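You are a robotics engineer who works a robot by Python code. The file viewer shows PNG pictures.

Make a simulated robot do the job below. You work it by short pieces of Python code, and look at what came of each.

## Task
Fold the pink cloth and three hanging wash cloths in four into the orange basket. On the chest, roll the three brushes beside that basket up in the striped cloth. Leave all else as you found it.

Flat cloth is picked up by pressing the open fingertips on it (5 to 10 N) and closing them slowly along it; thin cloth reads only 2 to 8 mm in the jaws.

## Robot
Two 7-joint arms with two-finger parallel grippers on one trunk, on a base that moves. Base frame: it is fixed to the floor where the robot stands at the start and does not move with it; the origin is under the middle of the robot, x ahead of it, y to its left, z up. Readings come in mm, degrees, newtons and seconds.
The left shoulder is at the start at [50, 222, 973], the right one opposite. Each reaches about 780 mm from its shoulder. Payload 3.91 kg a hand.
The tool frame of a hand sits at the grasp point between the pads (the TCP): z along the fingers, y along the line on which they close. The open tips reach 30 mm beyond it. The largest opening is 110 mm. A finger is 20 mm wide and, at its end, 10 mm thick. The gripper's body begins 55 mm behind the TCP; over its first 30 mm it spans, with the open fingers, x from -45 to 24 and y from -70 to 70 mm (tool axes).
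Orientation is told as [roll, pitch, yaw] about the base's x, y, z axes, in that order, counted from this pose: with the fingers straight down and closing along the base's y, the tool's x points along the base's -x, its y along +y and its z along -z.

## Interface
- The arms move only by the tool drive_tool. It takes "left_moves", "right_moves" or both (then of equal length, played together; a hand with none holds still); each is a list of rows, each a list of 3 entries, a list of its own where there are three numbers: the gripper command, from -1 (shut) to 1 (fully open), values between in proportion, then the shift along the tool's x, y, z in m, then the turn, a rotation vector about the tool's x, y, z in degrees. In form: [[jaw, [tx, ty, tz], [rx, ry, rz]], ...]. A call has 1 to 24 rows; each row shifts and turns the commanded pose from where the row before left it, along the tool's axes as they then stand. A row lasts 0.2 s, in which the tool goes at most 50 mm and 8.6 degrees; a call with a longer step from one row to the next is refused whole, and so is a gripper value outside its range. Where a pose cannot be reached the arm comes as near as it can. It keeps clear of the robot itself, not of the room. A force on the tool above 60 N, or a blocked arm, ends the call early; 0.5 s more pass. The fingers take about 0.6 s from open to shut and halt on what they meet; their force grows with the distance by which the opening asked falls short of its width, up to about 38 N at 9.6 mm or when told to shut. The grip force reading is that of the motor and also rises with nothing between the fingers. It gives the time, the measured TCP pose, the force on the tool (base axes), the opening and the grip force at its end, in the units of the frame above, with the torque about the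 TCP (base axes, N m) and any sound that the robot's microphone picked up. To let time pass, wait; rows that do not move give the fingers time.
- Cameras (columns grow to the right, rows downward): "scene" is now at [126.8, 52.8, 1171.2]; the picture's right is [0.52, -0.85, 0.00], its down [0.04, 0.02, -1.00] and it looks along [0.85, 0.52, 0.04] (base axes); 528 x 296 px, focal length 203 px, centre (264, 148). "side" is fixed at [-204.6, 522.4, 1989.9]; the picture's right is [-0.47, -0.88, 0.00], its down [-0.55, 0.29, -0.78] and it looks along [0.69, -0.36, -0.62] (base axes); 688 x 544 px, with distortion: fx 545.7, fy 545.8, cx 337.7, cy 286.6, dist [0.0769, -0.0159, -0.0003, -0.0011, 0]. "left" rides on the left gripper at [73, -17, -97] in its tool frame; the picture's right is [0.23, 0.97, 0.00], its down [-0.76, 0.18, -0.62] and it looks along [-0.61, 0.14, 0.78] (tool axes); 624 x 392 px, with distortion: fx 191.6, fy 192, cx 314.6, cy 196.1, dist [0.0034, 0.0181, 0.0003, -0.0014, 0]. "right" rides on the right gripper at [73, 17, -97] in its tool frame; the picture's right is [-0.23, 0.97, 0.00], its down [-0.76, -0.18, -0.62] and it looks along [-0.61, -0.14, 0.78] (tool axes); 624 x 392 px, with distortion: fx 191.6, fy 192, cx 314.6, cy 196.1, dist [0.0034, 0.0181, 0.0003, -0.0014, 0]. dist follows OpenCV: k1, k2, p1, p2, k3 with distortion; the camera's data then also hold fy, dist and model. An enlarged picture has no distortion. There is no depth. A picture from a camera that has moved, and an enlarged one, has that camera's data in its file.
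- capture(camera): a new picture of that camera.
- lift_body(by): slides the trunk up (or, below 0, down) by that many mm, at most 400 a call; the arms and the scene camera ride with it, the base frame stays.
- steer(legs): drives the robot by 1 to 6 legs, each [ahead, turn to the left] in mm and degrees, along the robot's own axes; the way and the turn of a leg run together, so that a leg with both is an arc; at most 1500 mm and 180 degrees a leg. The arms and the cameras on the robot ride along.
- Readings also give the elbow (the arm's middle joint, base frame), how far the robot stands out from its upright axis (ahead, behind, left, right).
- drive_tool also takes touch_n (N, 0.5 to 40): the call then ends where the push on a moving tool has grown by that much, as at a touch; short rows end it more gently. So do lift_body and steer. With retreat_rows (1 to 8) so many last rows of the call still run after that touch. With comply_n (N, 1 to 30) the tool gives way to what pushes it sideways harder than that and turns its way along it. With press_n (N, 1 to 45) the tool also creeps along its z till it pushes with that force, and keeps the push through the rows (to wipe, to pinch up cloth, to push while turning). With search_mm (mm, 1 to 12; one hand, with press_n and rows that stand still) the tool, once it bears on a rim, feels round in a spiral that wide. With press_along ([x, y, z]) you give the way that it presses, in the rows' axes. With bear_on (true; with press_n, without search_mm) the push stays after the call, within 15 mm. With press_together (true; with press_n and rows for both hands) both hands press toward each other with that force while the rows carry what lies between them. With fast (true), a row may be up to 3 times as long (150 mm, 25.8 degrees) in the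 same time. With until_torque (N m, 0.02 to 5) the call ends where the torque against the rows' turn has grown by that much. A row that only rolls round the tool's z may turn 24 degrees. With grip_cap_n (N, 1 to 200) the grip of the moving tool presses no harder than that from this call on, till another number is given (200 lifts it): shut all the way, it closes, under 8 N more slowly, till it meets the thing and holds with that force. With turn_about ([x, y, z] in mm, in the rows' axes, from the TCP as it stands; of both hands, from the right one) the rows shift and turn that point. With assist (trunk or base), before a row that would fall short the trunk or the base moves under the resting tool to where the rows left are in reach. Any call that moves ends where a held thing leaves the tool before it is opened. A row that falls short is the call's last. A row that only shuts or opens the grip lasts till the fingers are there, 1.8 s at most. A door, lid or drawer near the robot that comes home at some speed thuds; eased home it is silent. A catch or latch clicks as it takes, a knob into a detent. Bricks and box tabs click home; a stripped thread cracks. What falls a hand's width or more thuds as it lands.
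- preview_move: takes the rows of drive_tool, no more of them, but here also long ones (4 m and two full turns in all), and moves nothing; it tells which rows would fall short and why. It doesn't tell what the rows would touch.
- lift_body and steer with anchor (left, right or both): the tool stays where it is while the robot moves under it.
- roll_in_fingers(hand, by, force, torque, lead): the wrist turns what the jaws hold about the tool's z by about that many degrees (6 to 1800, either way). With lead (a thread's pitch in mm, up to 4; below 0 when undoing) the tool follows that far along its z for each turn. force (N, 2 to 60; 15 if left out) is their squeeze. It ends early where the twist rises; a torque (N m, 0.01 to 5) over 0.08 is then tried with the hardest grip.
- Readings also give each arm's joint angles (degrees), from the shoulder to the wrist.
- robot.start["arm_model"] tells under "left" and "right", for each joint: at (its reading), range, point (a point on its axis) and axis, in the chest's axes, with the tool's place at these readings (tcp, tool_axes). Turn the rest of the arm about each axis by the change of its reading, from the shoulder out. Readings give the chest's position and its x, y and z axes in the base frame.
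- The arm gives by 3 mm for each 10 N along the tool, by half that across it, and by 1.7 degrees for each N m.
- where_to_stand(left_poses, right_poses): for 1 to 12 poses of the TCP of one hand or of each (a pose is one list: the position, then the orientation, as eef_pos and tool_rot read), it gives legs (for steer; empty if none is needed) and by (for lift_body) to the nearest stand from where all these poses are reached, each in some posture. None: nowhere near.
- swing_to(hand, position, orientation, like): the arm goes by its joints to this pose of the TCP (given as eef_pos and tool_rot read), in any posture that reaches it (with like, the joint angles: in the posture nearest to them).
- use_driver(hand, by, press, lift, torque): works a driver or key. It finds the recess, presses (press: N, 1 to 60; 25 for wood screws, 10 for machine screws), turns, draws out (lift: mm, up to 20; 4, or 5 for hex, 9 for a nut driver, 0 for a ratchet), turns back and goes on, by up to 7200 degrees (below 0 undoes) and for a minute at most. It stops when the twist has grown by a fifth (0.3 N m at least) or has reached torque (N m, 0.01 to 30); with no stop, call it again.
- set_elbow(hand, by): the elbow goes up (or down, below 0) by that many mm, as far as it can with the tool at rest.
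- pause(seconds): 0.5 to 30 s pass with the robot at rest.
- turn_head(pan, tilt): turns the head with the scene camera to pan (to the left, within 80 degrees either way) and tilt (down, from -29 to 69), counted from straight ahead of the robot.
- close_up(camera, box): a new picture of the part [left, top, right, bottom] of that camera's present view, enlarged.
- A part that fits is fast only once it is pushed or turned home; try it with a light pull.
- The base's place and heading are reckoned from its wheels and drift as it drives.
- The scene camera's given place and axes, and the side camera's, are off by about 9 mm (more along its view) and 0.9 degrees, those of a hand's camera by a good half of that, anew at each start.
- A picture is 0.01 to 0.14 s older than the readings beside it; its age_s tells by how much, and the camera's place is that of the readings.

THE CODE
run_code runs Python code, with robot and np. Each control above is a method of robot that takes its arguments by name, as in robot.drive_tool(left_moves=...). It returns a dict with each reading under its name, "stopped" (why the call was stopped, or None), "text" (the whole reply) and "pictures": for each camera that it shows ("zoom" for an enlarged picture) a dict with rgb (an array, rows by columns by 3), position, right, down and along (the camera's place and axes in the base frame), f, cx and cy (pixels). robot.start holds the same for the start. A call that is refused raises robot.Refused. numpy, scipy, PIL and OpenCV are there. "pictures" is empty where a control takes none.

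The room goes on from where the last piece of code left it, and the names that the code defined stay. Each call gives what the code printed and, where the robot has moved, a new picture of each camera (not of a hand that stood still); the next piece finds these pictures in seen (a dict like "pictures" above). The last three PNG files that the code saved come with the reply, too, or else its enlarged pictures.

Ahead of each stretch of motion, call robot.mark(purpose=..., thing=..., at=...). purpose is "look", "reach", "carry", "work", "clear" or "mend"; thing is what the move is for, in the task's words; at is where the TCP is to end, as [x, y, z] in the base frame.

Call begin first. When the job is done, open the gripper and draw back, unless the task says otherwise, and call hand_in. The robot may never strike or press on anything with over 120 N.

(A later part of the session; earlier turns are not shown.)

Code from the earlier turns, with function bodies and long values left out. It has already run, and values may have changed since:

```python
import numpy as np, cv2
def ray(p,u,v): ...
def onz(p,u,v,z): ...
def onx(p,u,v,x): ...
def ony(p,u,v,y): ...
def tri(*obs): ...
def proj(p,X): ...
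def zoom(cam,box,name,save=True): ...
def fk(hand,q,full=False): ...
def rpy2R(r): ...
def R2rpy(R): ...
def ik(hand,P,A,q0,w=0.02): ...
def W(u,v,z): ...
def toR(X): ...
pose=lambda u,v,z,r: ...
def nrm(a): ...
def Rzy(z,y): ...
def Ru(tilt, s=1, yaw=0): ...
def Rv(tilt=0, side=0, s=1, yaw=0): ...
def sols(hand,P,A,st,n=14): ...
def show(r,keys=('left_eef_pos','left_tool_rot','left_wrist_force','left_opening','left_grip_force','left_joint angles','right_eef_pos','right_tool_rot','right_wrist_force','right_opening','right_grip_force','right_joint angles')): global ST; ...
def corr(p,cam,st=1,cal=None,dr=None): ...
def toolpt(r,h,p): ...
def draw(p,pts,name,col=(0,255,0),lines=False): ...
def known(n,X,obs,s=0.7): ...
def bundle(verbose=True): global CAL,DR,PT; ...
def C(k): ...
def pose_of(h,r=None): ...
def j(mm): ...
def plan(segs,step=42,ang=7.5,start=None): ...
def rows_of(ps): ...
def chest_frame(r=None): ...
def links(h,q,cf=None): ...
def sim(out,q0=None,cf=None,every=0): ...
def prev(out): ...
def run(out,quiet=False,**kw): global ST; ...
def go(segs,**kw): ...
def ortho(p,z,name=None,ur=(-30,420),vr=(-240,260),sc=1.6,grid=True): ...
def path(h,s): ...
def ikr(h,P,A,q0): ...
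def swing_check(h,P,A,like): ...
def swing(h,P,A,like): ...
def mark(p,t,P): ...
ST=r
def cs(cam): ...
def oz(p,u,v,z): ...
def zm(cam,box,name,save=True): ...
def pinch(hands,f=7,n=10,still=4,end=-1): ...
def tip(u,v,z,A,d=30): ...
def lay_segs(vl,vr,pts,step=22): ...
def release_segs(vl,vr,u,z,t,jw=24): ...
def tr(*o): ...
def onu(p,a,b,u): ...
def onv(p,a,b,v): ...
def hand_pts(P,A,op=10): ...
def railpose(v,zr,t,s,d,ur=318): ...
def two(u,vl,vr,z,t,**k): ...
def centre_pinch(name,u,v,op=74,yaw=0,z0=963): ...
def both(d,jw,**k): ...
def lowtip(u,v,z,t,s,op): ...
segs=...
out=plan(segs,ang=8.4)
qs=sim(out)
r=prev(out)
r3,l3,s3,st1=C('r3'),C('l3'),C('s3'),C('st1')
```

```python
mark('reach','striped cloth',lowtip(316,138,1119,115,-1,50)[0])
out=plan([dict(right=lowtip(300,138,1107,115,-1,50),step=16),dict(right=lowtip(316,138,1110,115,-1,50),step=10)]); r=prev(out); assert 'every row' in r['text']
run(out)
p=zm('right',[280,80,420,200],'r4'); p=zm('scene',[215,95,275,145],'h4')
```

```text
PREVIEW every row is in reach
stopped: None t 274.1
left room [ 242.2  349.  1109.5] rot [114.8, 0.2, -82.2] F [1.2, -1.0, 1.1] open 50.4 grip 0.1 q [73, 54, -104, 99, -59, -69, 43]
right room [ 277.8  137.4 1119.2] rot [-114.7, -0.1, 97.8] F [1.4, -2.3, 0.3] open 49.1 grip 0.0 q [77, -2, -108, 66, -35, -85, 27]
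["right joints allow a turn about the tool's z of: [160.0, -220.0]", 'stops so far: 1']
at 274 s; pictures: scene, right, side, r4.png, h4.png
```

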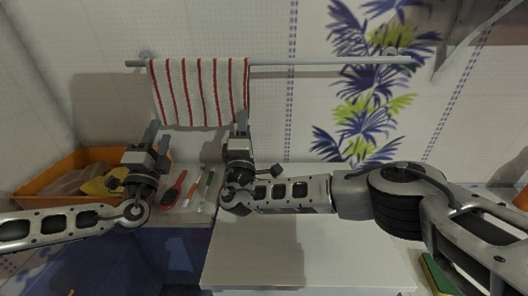

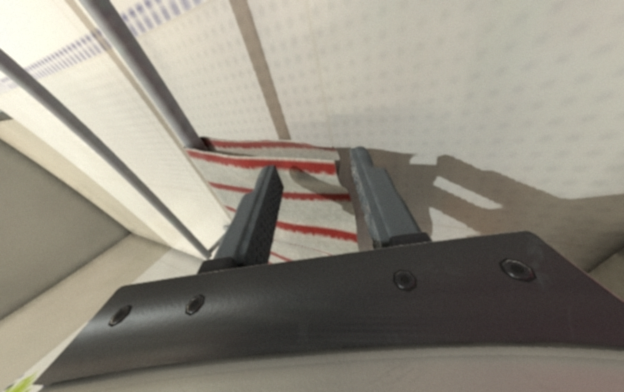

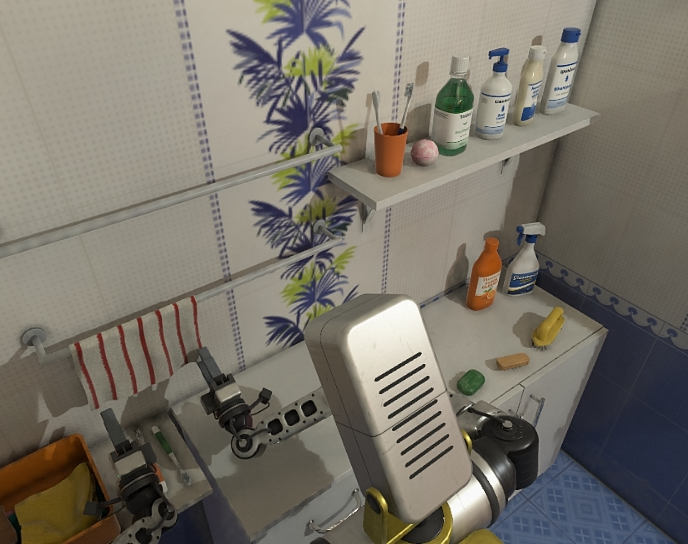

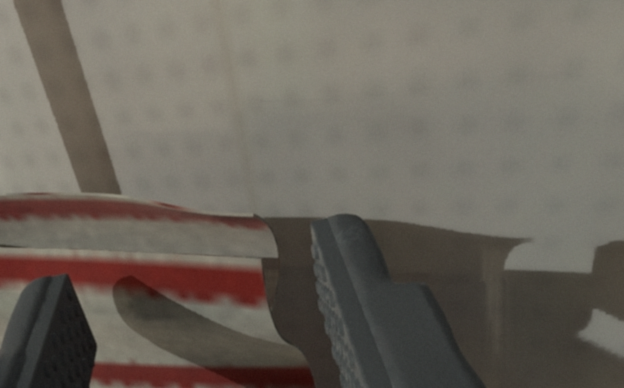

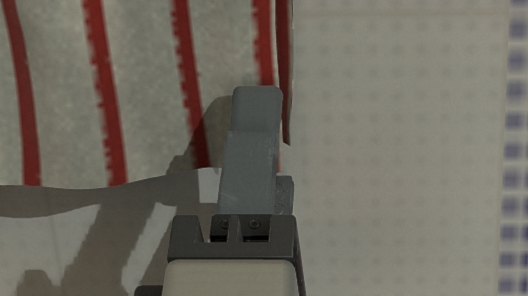

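```python
r4=C('r4')
print('front',tr((r4,262,258),(r3,401,149),(st1,256,257)),onv(r4,262,258,131))
print('back',tr((r4,257,213),(r3,398,133),(st1,262,240)),onv(r4,257,213,128))
print('finger tip',onv(r4,312,222,127.4), toR(toolpt(ST,'right',(10,24.5,30))).round(1))
print('back edge further in',[onv(r4,277,243,v) for v in(134,138,142)])
print('front edge further in',[onv(r4,a,b,v) for a,b,v in((264,285,138),(268,312,146),(280,338,155))])
```

```text
front (array([ 305. ,  129.8, 1115.4]), [0.7, 1.3, 1.9]) [ 308.3  131.  1116.7]
back (array([ 320.9,  127.8, 1121.8]), [0.1, 0.0, 0.1]) [ 321.6  128.  1122.2]
finger tip [ 316.1  127.4 1108.3] [ 315.3  127.5 1109.5]
back edge further in [array([ 319.5,  134. , 1117.9]), array([ 326.5,  138. , 1120.9]), array([ 333.6,  142. , 1124. ])]
front edge further in [array([ 309.3,  138. , 1117.9]), array([ 310.9,  146. , 1118.9]), array([ 313.4,  155. , 1118.4])]
at 274 s; pictures: none, as the robot has not moved
```

```python
A=Ru(115,-1)
go([dict(right=lowtip(317,139,1120,115,-1,44),n=2),dict(right=(*tip(311,139,1127,A),-1),n=5),dict(right=(None,None,-1),n=2)])
p=zm('right',[250,90,390,210],'r4'); p=zm('scene',[215,90,275,140],'h4')
```

```text
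stopped: None t 276.0
left room [ 242.2  349.  1109.5] rot [114.8, 0.2, -82.2] F [1.2, -1.0, 1.0] open 50.4 grip 0.0 q [73, 54, -104, 99, -59, -69, 43]
right room [ 284.2  139.  1115. ] rot [-115.1, -0.1, 97.8] F [0.4, -1.1, 0.5] open 1.7 grip 38.1 q [76, -3, -108, 63, -36, -83, 28]
["right joints allow a turn about the tool's z of: [160.0, -220.0]", 'stops so far: 1']
at 276 s; pictures: scene, right, side, r4.png, h4.png
```

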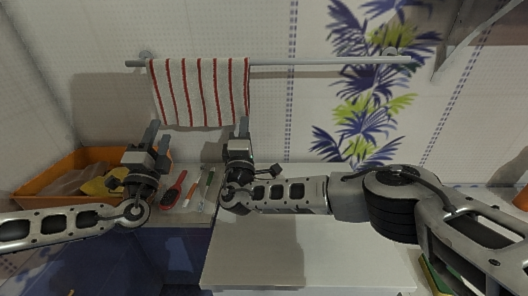

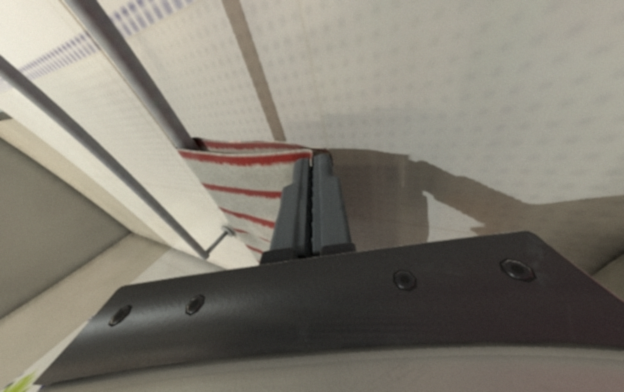

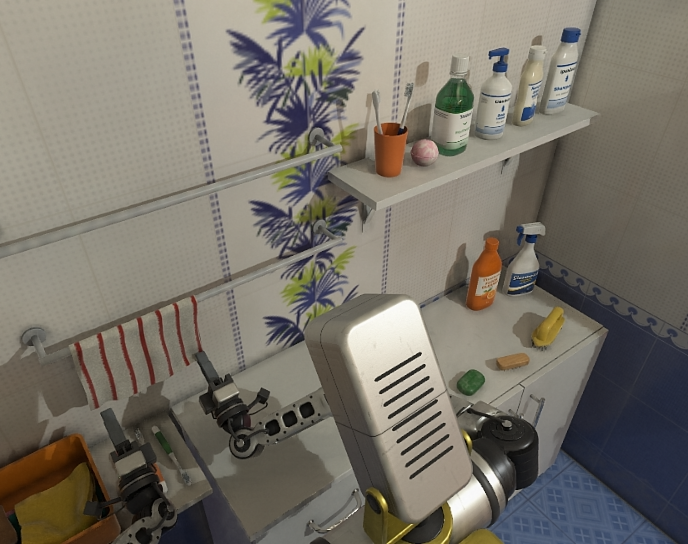

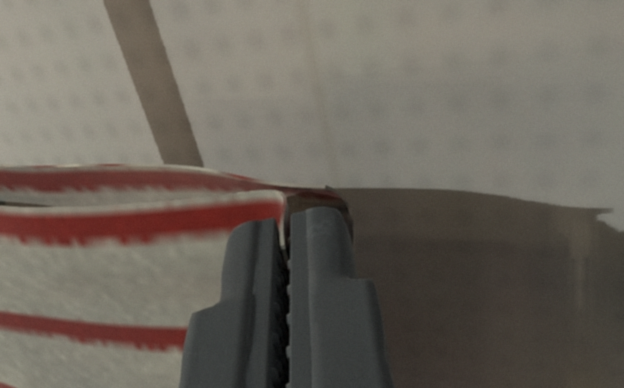

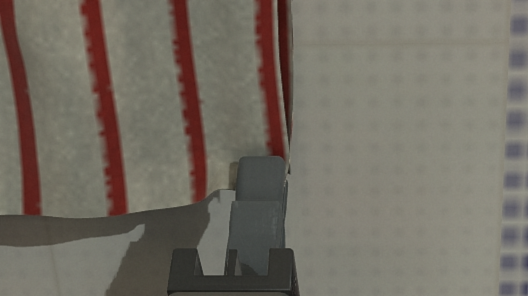

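```python
mark('reach','striped cloth',lowtip(316,362,1116,115,1,50)[0])
out=plan([dict(right=tip(280,139,1118,Ru(115,-1)),left=lowtip(298,362,1099,115,1,50),step=12)]); r=prev(out); assert 'every row' in r['text']
run(out)
p=zm('left',[220,80,380,210],'l4'); p=zm('side',[50,320,230,440],'s4'); p=zm('right',[170,80,390,220],'r4')
```

```text
PREVIEW every row is in reach
stopped: None t 277.1
left room [ 260.5  361.3 1109. ] rot [114.8, 0.2, -82.3] F [1.6, -1.2, 1.2] open 50.4 grip 0.0 q [73, 53, -104, 94, -60, -66, 47]
right room [ 252.7  138.6 1104.6] rot [-115.1, -0.1, 97.8] F [0.9, -1.1, 0.4] open 1.7 grip 37.7 q [74, -1, -109, 71, -37, -89, 25]
["left joints allow a turn about the tool's z of: [230.0, -130.0]", "right joints allow a turn about the tool's z of: [160.0, -220.0]", 'stops so far: 1']
at 278 s; pictures: scene, right, left, side, l4.png, s4.png, r4.png
```

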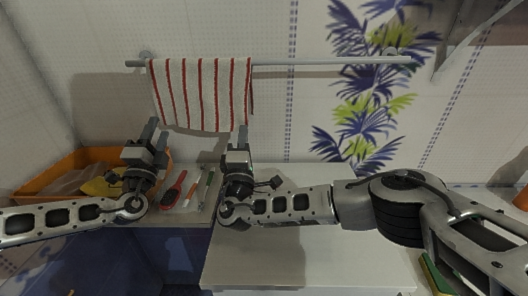

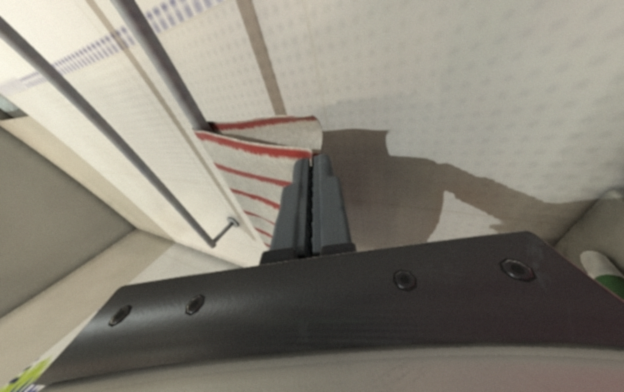

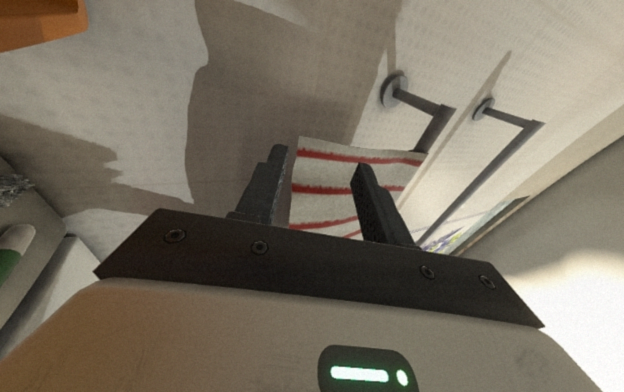

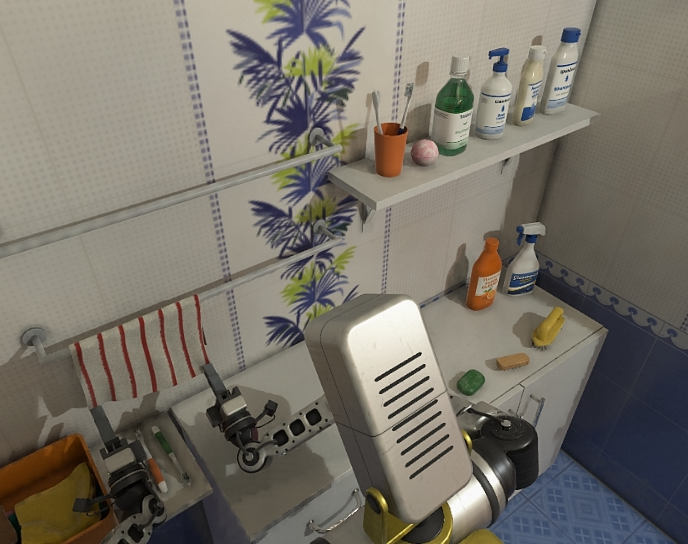

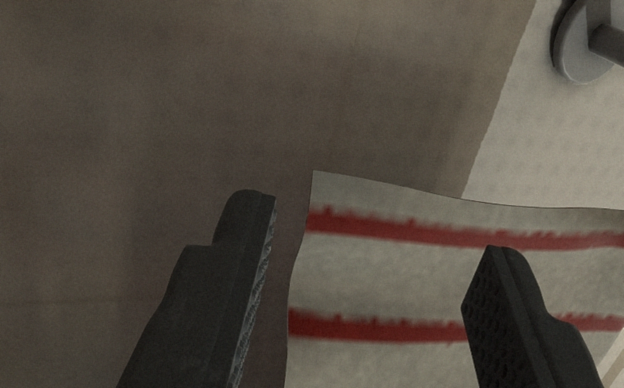

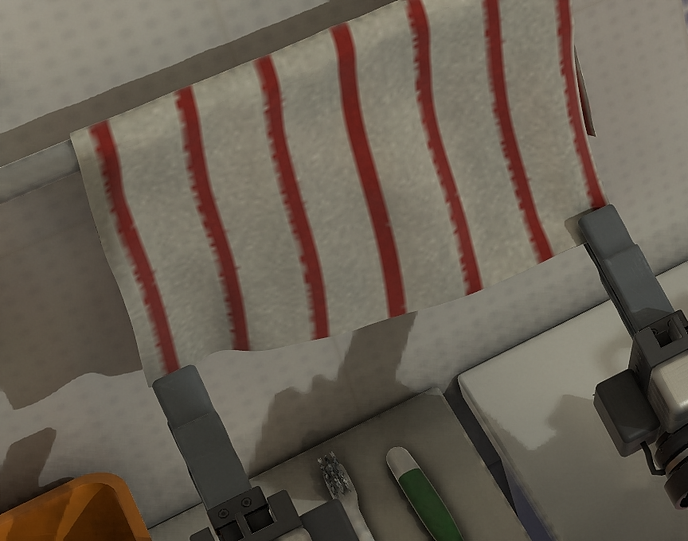

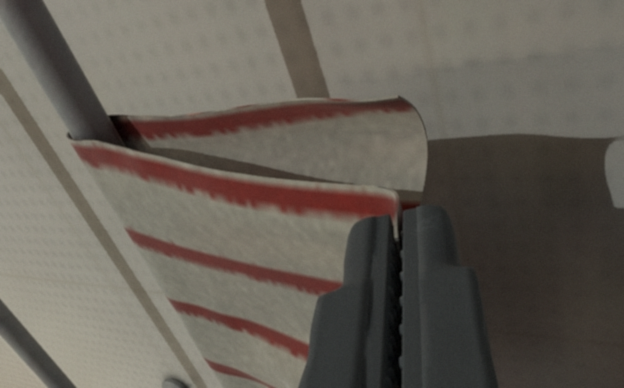

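```python
l4,s4=C('l4'),C('s4')
X,e=tr((l4,313,171),(s4,148,387)); print(X,e, onv(l4,277,197,371.3), toR(toolpt(ST,'left',(10,-25,30))).round(1))
uc,vc,zc=X
A=Ru(115,1); vg=vc-11
go([dict(left=lowtip(uc+14,vg,zc-7,115,1,50),n=2),dict(left=lowtip(uc+14,vg,zc+5,115,1,44),n=2),dict(left=(*tip(uc+7,vg,zc+12,A),-1),n=5),dict(left=(None,None,-1),n=2)])
p=zm('left',[240,80,400,210],'l4'); p=zm('side',[50,320,230,440],'s4')
```

```text
[ 308.7  373.3 1112.2] [1.0, 1.0] [ 296.2  371.3 1098.7] [ 298.2  371.3 1098.9]
stopped: None t 279.8
left room [ 288.7  362.8 1111.9] rot [115.4, -0.1, -82.2] F [1.1, -0.4, 1.2] open 1.7 grip 37.7 q [74, 49, -104, 87, -60, -64, 50]
right room [ 253.   138.7 1104.8] rot [-115.1, -0.1, 97.8] F [1.0, -1.7, -0.8] open 1.7 grip 38.1 q [75, -2, -110, 71, -36, -90, 26]
["left joints allow a turn about the tool's z of: [230.0, -130.0]", 'stops so far: 1']
at 280 s; pictures: scene, left, side, l4.png, s4.png
```

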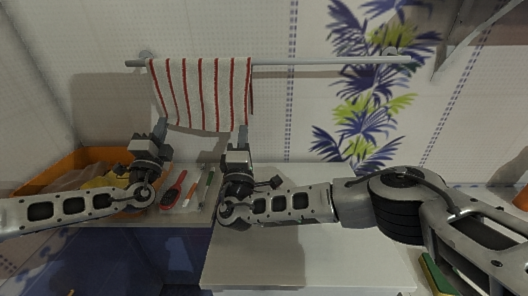

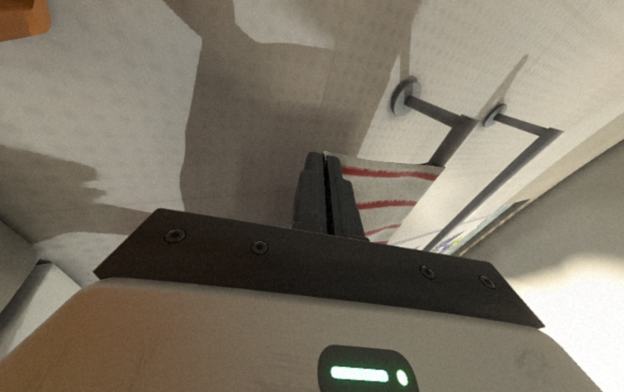

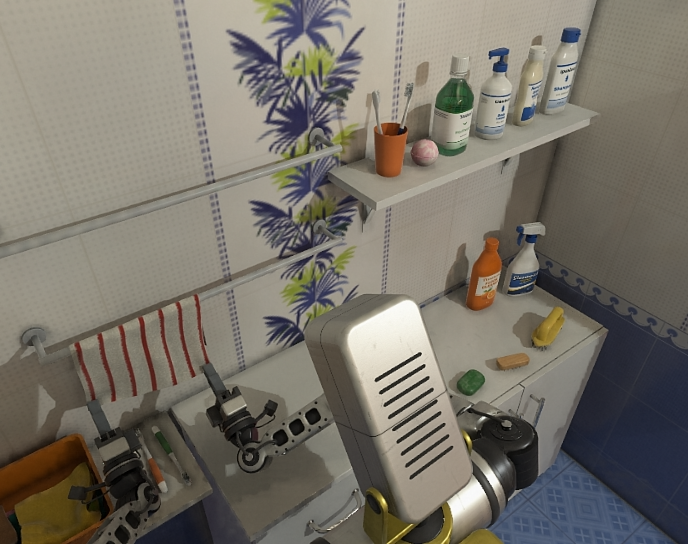

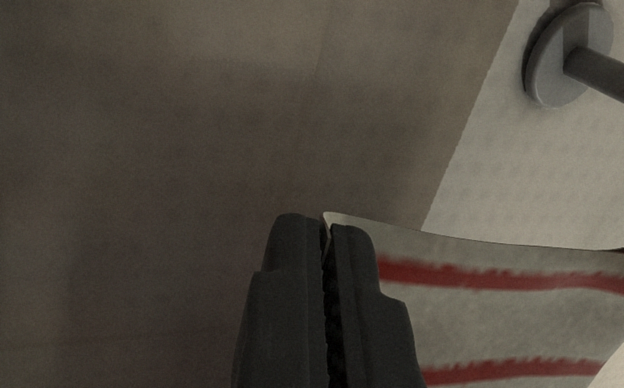

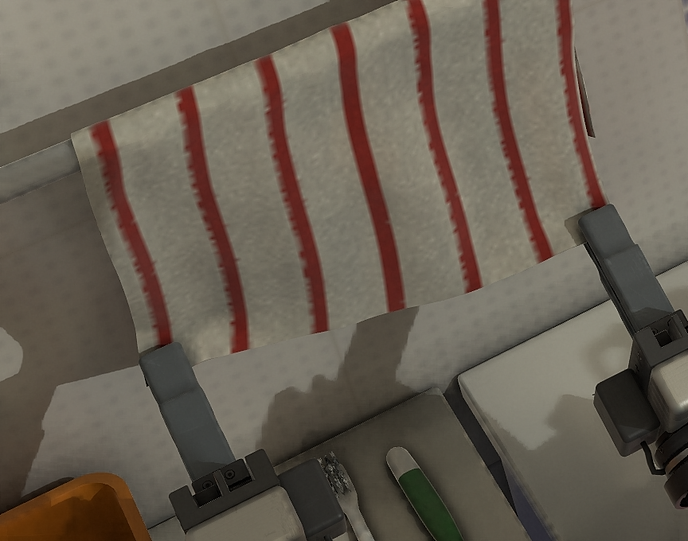

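```python
def twoc(u,vc,z,t,w=227,**k): return two(u,vc+w/2,vc-w/2,z,t,**k)
segsA=[twoc(250,248,1175,98,step=25),twoc(185,235,1290,74,step=32),twoc(125,150,1322,54,step=32),twoc(50,20,1322,38,step=32)]
segsB=[twoc(20,15,1275,32,step=25),twoc(110,15,1185,32),twoc(240,15,1058,36),twoc(362,15,940,45)]
out=plan(segsA); r=prev(out)
o2=plan(segsA+segsB); qs=sim(o2,every=4)
```

```text
PREVIEW every row is in reach
left 0 [ 272.  362. 1127.] [  77   54 -104   96  -53  -61   44] 0.0 elbow [-110.  530. 1175.]
left 4 [ 207.  359. 1196.] [  95   70 -103  123  -13  -53   13] 0.0 elbow [-174.  571. 1228.]
left 8 [ 156.  348. 1298.] [121  71 -95 127  48 -63 -24] 0.0 elbow [-195.  572. 1280.]
left 12 [ 101.  264. 1340.] [133  52 -88 119  81 -86 -23] 0.0 elbow [-148.  520. 1358.]
left 16 [  45.  160. 1344.] [138  31 -85 111  98 -95 -11] 0.0 elbow [-115.  438. 1418.]
left 20 [   4.  128. 1300.] [137  27 -85 115 107 -94  -2] 0.0 elbow [-105.  415. 1424.]
left 24 [  94.  128. 1210.] [125  26 -97 112  90 -83  -5] 0.0 elbow [ -62.  412. 1377.]
left 28 [ 197.  128. 1108.] [ 111   21 -107   98   72  -69   -9] 0.0 elbow [ -22.  390. 1316.]
left 32 [ 293.  128. 1010.] [  96   12 -114   74   59  -54  -11] 0.0 elbow [   4.  347. 1245.]
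left rows 35 worst err 0.0 min margin [ 31  28  31  16  57  19 128] end [  88    5 -116   55   56  -44  -15]
right 0 [ 245.  138. 1121.] [  78    1 -107   78  -31  -90   21] 0.0 elbow [  11. -128. 1153.]
right 4 [ 207.  132. 1196.] [ 87   7 -93  99  -7 -94   3] 0.0 elbow [  19. -156. 1203.]
right 8 [ 156.  122. 1298.] [  97    5  -72  104   24 -107  -13] 0.0 elbow [  17. -151. 1265.]
right 12 [ 101.   36. 1340.] [ 109   18  -61  109   61 -115  -13] 0.0 elbow [  -7. -218. 1323.]
right 16 [  45.  -68. 1344.] [ 117   38  -59  117   89 -115  -14] 0.0 elbow [ -62. -316. 1341.]
right 20 [   4.  -98. 1300.] [ 119   48  -63  125  103 -112  -10] 0.0 elbow [ -94. -356. 1331.]
right 24 [  94.  -98. 1210.] [107  51 -76 123  83 -97 -18] 0.0 elbow [ -81. -364. 1284.]
right 28 [ 197.  -98. 1108.] [ 94  47 -86 109  63 -80 -24] 0.0 elbow [ -56. -348. 1236.]
right 32 [ 293.  -98. 1010.] [ 82  37 -92  86  48 -60 -27] 0.0 elbow [ -28. -308. 1188.]
right rows 35 worst err 0.0 min margin [ 50  24  40  18  61   0 144] end [ 77  30 -93  70  43 -48 -28]
at 280 s; pictures: scene, side
```

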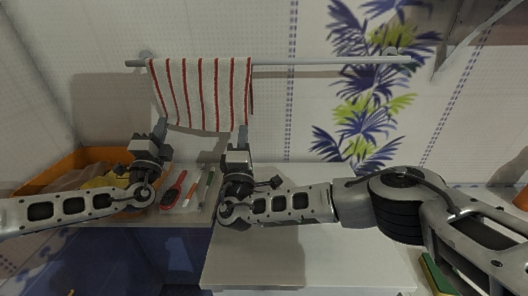

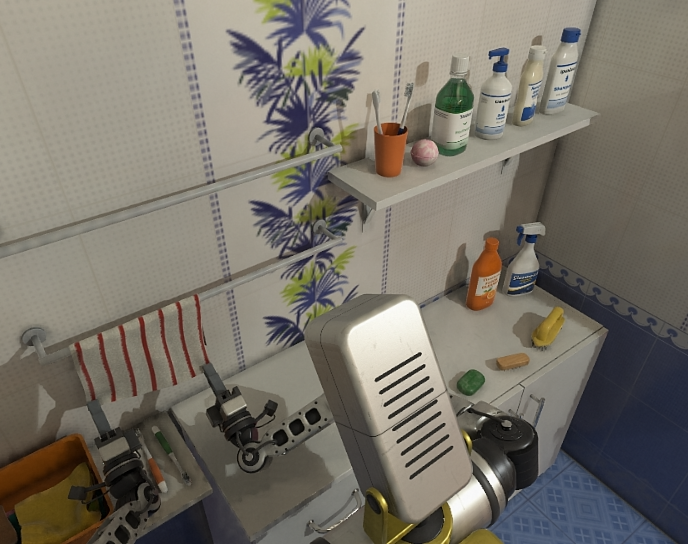

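```python
mark('carry','striped cloth',(30,133,1344))
out=plan([twoc(250,248,1175,98,step=25),twoc(185,235,1290,76,step=32)]); r=prev(out); assert 'every row' in r['text']
run(out)
p=zm('side',[30,300,250,470],'s4')
```

```text
PREVIEW every row is in reach
stopped: None t 282.2
left room [ 156.3  349.3 1297.9] rot [76.1, 0.0, -82.5] F [-0.2, -0.1, 0.4] open 1.7 grip 37.6 q [120, 72, -95, 128, 45, -62, -22]
right room [ 155.7  123.6 1297.9] rot [-75.7, 0.3, 97.5] F [1.0, -1.6, 0.4] open 1.7 grip 38.3 q [96, 4, -71, 104, 21, -107, -14]
["left joints allow a turn about the tool's z of: [160.0, -200.0]", "right joints allow a turn about the tool's z of: [170.0, -200.0]", 'stops so far: 1']
at 283 s; pictures: scene, right, left, side, s4.png
```

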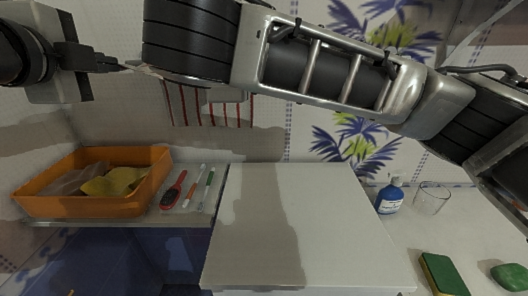

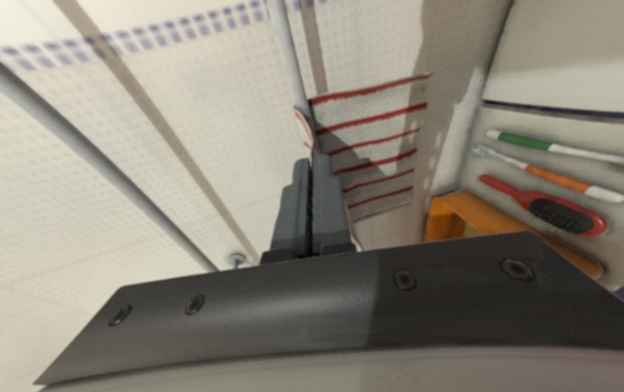

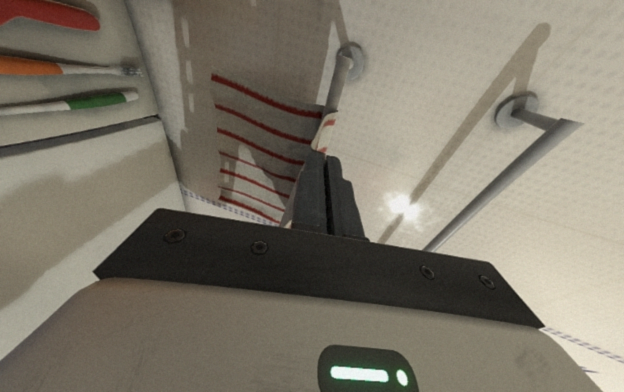

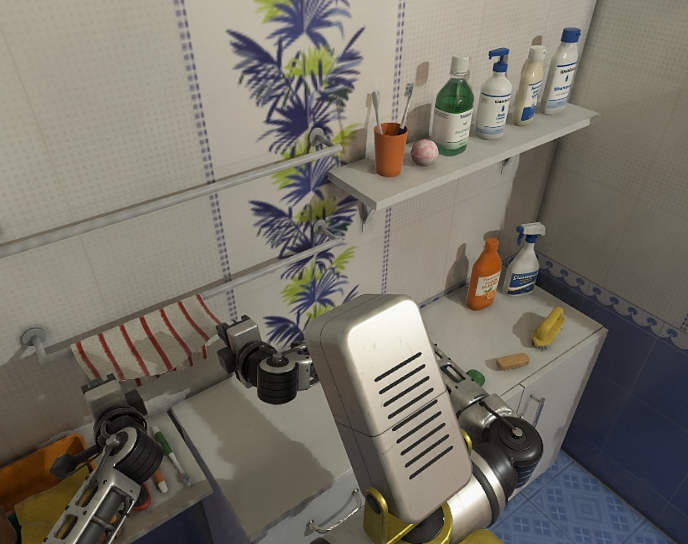

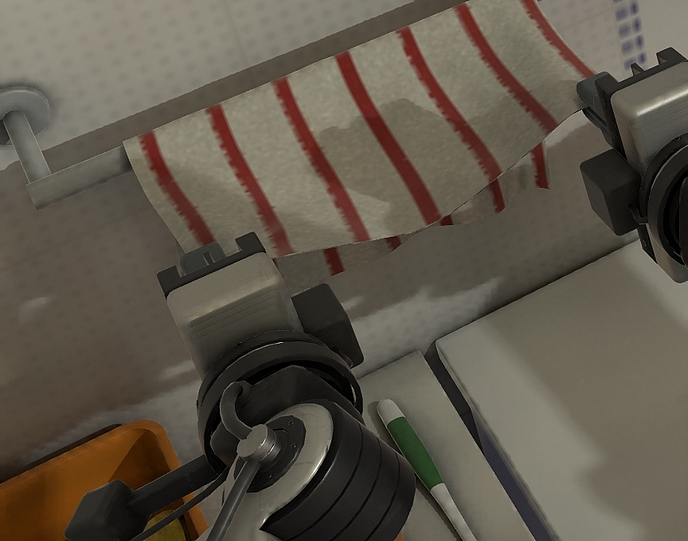

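```python
out=plan([twoc(125,150,1322,58,step=28),twoc(50,40,1322,44,step=28),twoc(25,15,1300,38,step=20)]); r=prev(out); assert 'every row' in r['text']
run(out)
p=zm('scene',[130,60,430,296],'h4'); p=zm('side',[130,340,380,544],'s4')
```

```text
PREVIEW left hand would fall short: row 10, 11 (row 10: the arm would meet the robot's body; short by 12.0 mm and 2.0 degrees; the last pose is in reach with the trunk moved by -150.0 mm; with assist the robot looks for a place from which the rows are in reach)
Traceback (most recent call last):
  File "code88", line 2, in <module>
    out=plan([twoc(125,150,1322,58,step=28),twoc(50,40,1322,44,step=28),twoc(25,15,1300,38,step=20)]); r=prev(out); assert 'every row' in r['text']
                                                                                                                           ^^^^^^^^^^^^^^^^^^^^^^^^
AssertionError
at 283 s; pictures: scene, side
```

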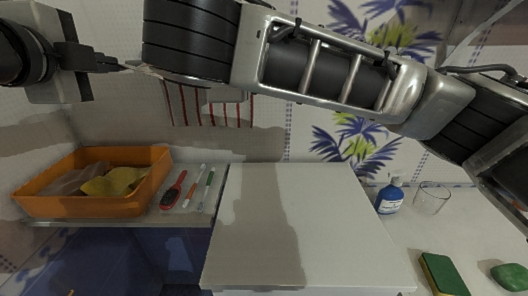

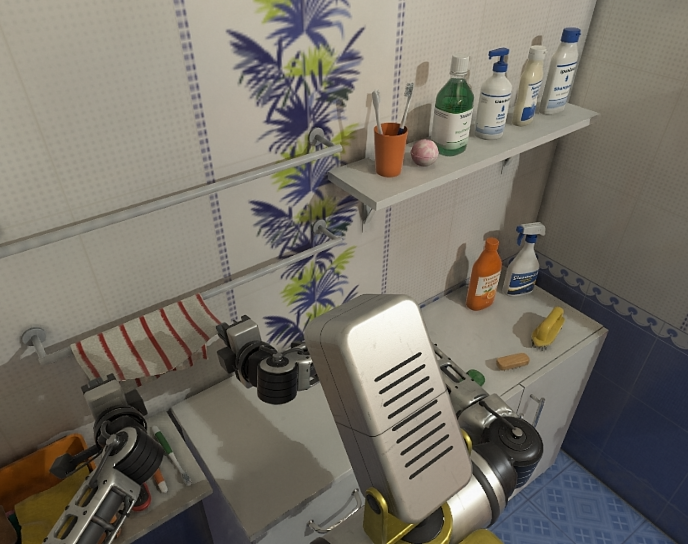

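```python
def twot(u,vc,z,tl_,tr_,w=227,**k): return dict(left=tip(u,vc+w/2,z,Ru(tl_,1)),right=tip(u,vc-w/2,z,Ru(tr_,-1)),**k)
for tl_,tr_,ue,vc in[(24,34,20,20),(20,32,12,30),(26,34,20,45)]:
    segs=[twot(125,150,1322,54,58,step=28),twot(55,60,1318,34,42,step=28),twot(ue,vc,1290,tl_,tr_,step=20),twot(ue,vc,1262,tl_,tr_,step=20),twot(110,vc,1170,30,34)]
    out=plan(segs); print(tl_,tr_,ue,vc,len(out['left'])); prev(out)
```

```text
24 34 20 20 18
PREVIEW every row is in reach
20 32 12 30 18
PREVIEW every row is in reach
26 34 20 45 18
PREVIEW every row is in reach
at 283 s; pictures: scene, side
```

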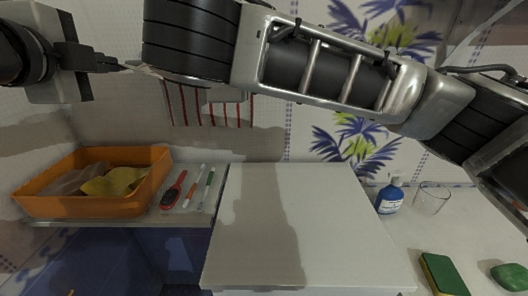

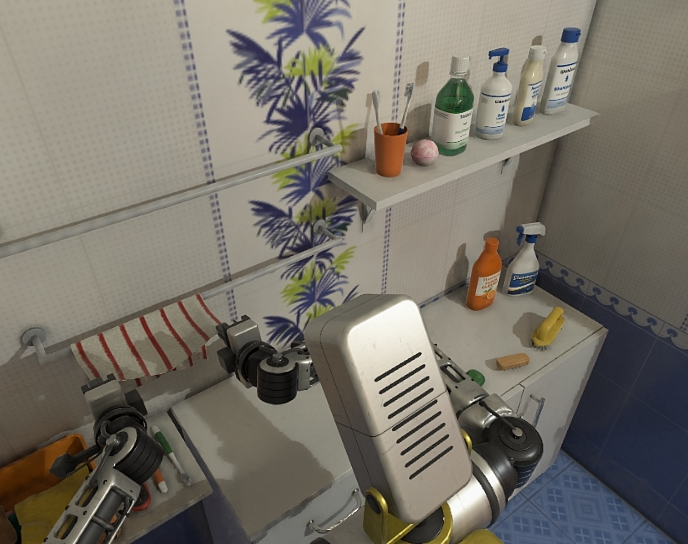

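```python
out=plan([twot(125,150,1322,54,58,step=28),twot(55,60,1318,34,42,step=28),twot(24,20,1295,24,34,step=18)])
run(out)
p=zm('scene',[130,60,430,296],'h4'); p=zm('side',[130,340,380,544],'s4')
```

```text
stopped: None t 285.6
left room [  12.   134.2 1322.7] rot [23.5, -0.2, -82.3] F [0.8, -0.7, 1.0] open 1.7 grip 38.1 q [135, 26, -83, 104, 114, -100, -9]
right room [   8.4  -93.9 1318.9] rot [-34.3, -0.1, 98.0] F [-0.9, -1.3, 1.5] open 1.7 grip 38.2 q [134, 50, -78, 123, 106, -103, -14]
["left joints allow a turn about the tool's z of: [160.0, -200.0]", "right joints allow a turn about the tool's z of: [190.0, -160.0]", 'stops so far: 1']
at 287 s; pictures: scene, right, left, side, h4.png, s4.png
```

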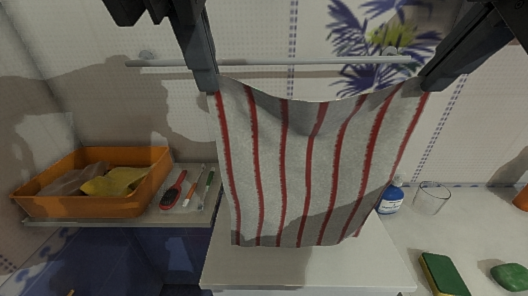

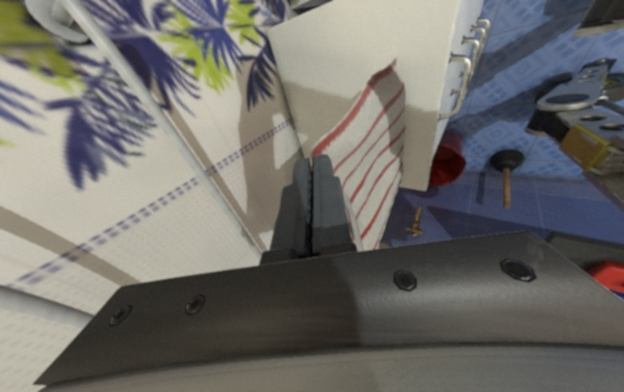

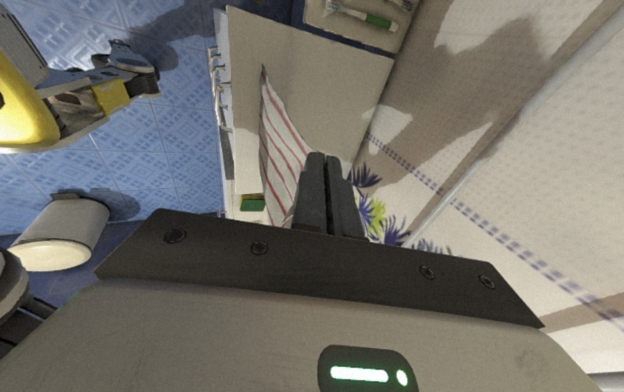

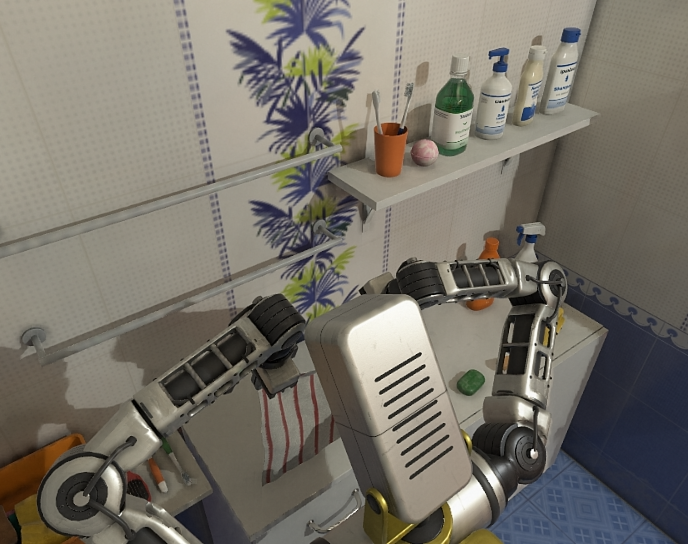

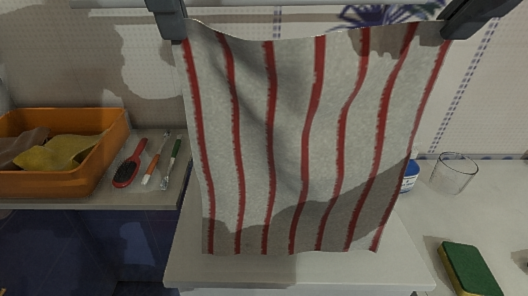

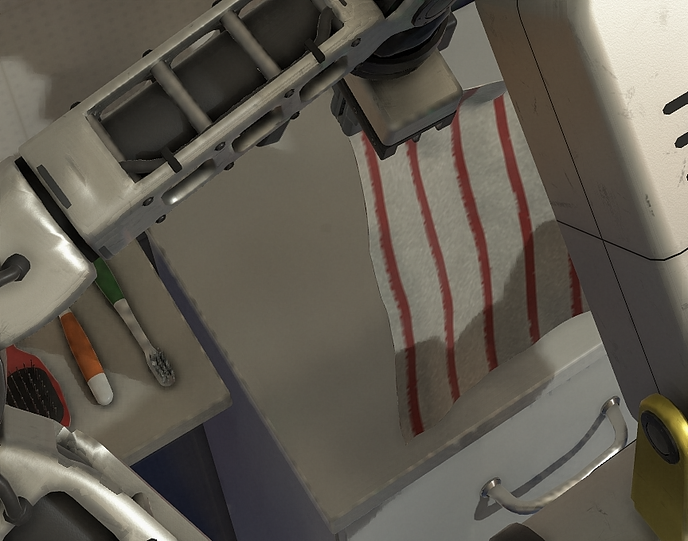

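```python
p=zm('scene',[190,190,410,296],'h5'); p=zm('side',[230,420,360,520],'s5')
print(tr((C('h4'),202,252),(C('s4'),403,435),(cs('left'),263,66)))
```

```text
(array([ 39.3, 139.9, 925. ]), [14.3, 20.6, 18.4])
at 290 s; pictures: h5.png, s5.png
```

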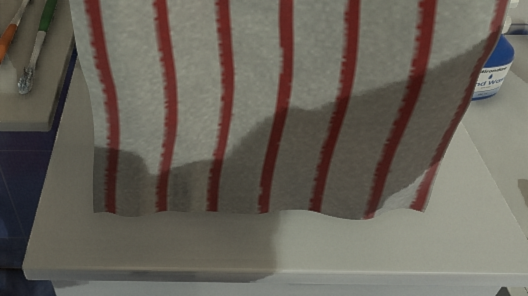

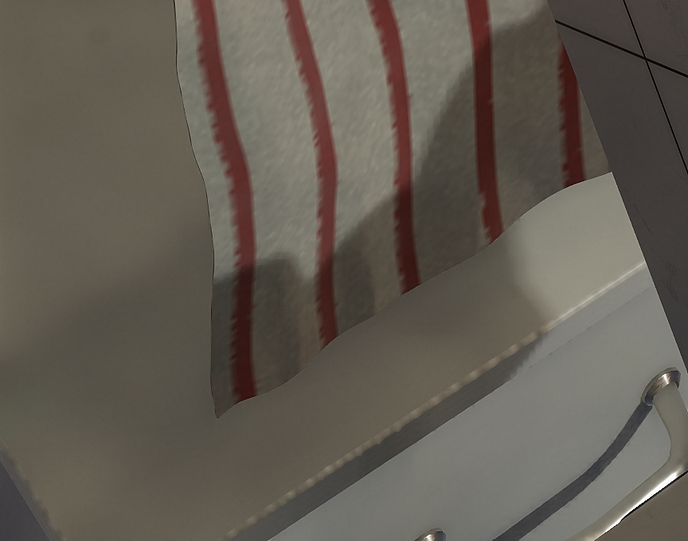

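```python
p=zm('scene',[190,190,410,296],'h5'); p=zm('side',[230,420,360,520],'s5'); p=zm('left',[200,30,360,150],'l5'); p=zm('right',[320,30,480,150],'r5',False)
```

```text
at 290 s; pictures: h5.png, s5.png, l5.png
```

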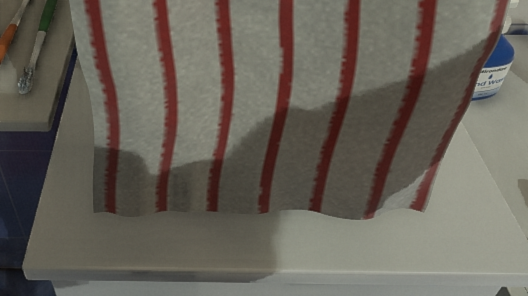

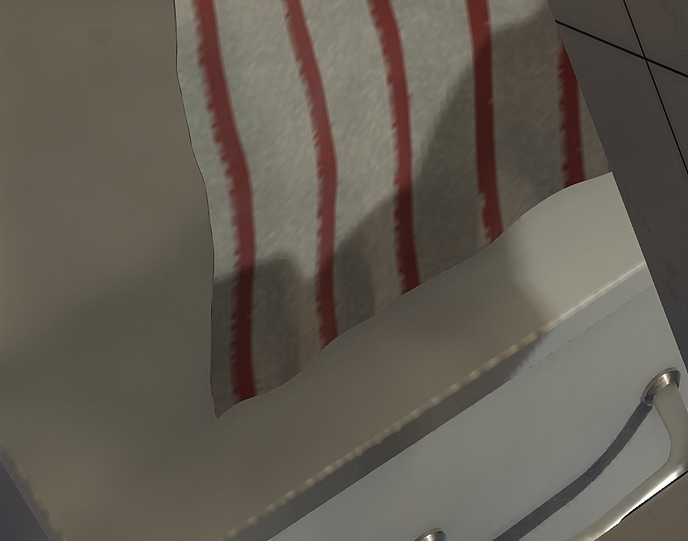

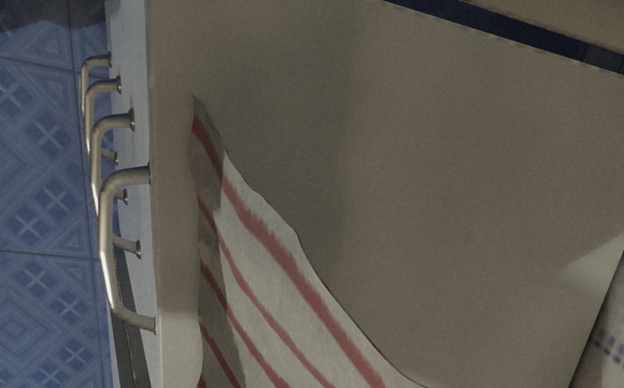

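```python
print(tr((C('h5'),94,211),(C('s5'),217,418),(C('l5'),193,95)))
print([onu(C('h5'),425,211,u) for u in(10,25,40)])
```

```text
(array([ 12.8, 146.6, 973.3]), [1.3, 1.5, 1.5])
[array([  10. , -102.2,  986.4]), array([  25. , -115. ,  959.2]), array([  40. , -127.9,  931.9])]
at 290 s; pictures: none, as the robot has not moved
```

```python
mark('carry','striped cloth',(321,135,960))
segs=[twot(24,20,1252,24,34,w=230,step=16),twot(42,20,1232,25,34,w=230,step=14),twot(75,20,1200,28,34,w=230,step=22),twot(190,20,1085,33,34,w=230,step=30),twot(290,20,987,41,41,w=230,step=30),twot(342,20,939,45,45,w=230,step=20)]
out=plan(segs); sim(out); r=prev(out); assert 'every row' in r['text']
run(out)
p=zm('scene',[190,140,430,290],'h3'); ortho(p,923,'o1')
```

```text
left rows 23 worst err 0.0 min margin [ 35  32  31  30  51  17 163] end [  89    9 -116   64   51  -47   -9]
right rows 23 worst err 0.0 min margin [ 37  54  40  13  59  13 154] end [  85   31 -107   76   45  -46  -17]
PREVIEW every row is in reach
stopped: None t 294.7
left room [322.  135.1 961.5] rot [45.3, 0.2, -82.2] F [0.7, -2.7, 1.3] open 1.7 grip 38.0 q [88, 9, -114, 64, 50, -48, -10]
right room [319.7 -96.3 959.1] rot [-44.7, -0.1, 97.4] F [0.7, -2.4, 1.4] open 1.7 grip 38.1 q [84, 32, -105, 76, 44, -47, -18]
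["left joints allow a turn about the tool's z of: [170.0, -240.0]", "right joints allow a turn about the tool's z of: [270.0, -180.0]", 'stops so far: 1']
at 295 s; pictures: scene, right, left, side, h3.png, o1.png
```

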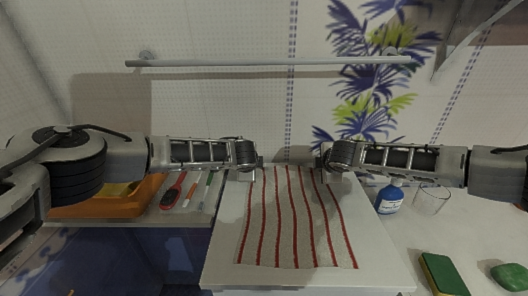

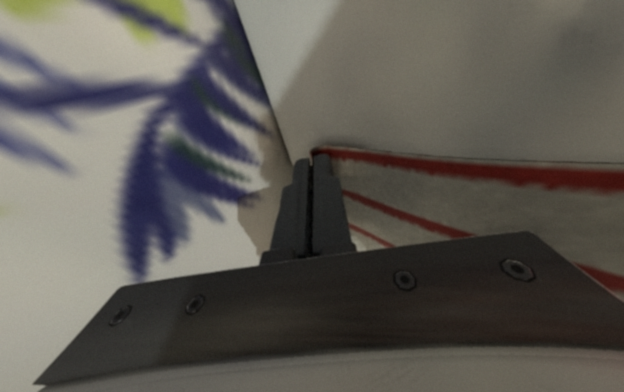

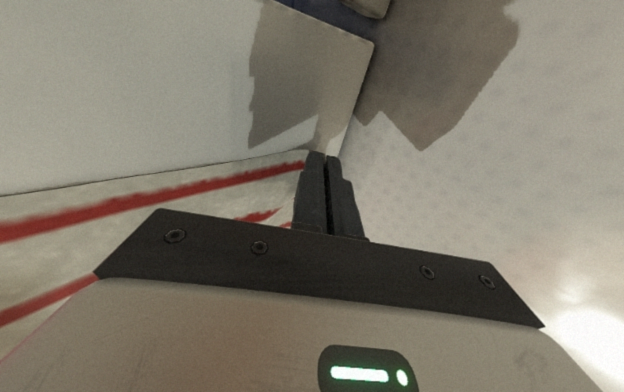

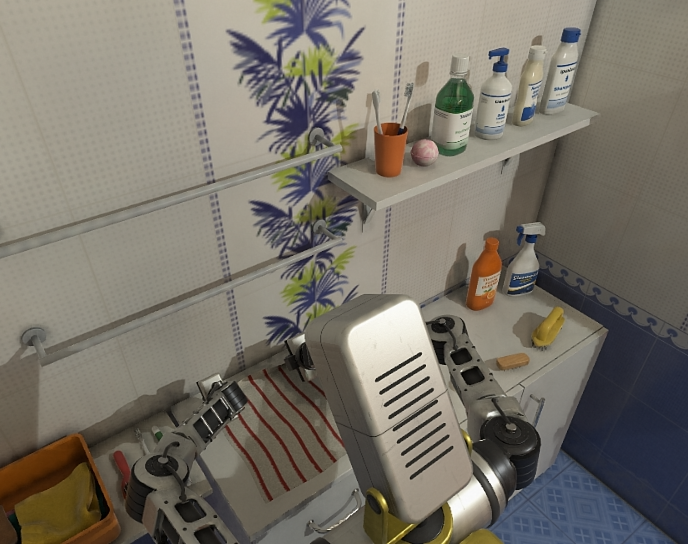

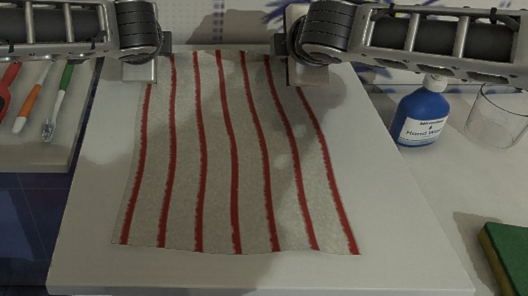

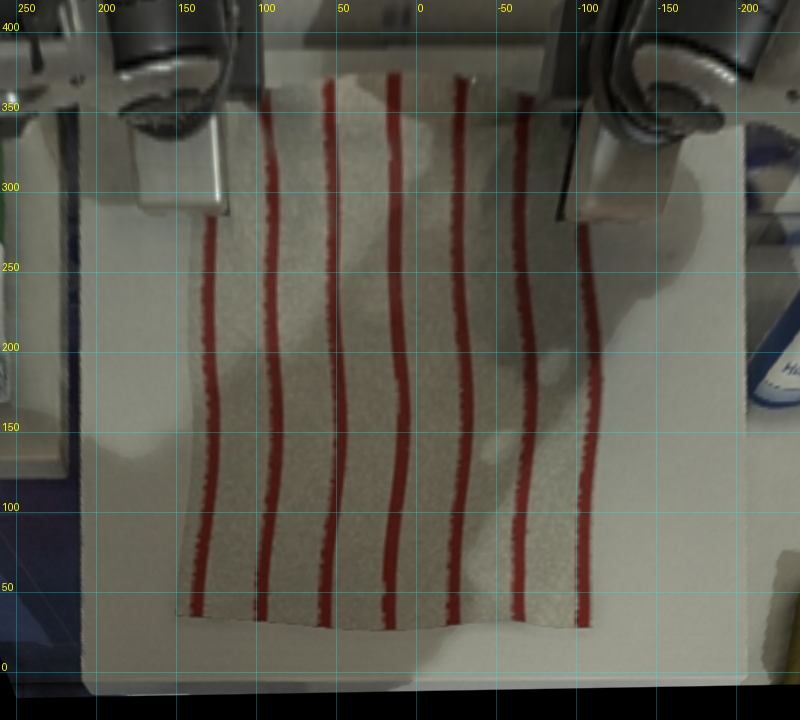

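```python
mark('clear','striped cloth',(150,-190,1090))
segs=[dict(left=(None,None,j(22)),right=(None,None,j(22)),n=2),twot(362,20,950,45,45,w=230,step=11),twot(355,20,990,42,42,w=230,step=22),
      dict(left=((225,250,1070),Ru(18,1,yaw=40),j(44)),right=((110,-185,1090),Ru(20,-1),j(44)))]
out=plan(segs); sim(out); r=prev(out); assert 'every row' in r['text']
run(out)
p=zm('scene',[190,140,430,290],'h3'); ortho(p,923,'o1')
```

```text
left rows 14 worst err 0.0 min margin [ 67  30  33  55  79  31 150] end [ 103   26 -105   79   85  -84    1]
right rows 14 worst err 0.0 min margin [ 64  52  42  24  82  35 138] end [106  66 -99 120  82 -80 -34]
PREVIEW every row is in reach
stopped: None t 298.5
left room [ 225.7  250.4 1070.9] rot [17.9, 0.0, -42.5] F [1.0, -2.6, -1.0] open 44.2 grip 0.0 q [103, 26, -105, 79, 85, -84, 1]
right room [ 110.  -185.7 1089.8] rot [-20.4, -0.1, 98.0] F [0.4, -0.1, -0.3] open 43.9 grip 0.1 q [106, 66, -100, 120, 82, -80, -34]
["left joints allow a turn about the tool's z of: [170.0, -170.0]", "right joints allow a turn about the tool's z of: [200.0, -130.0]", 'stops so far: 1']
at 299 s; pictures: scene, right, left, side, h3.png, o1.png
```

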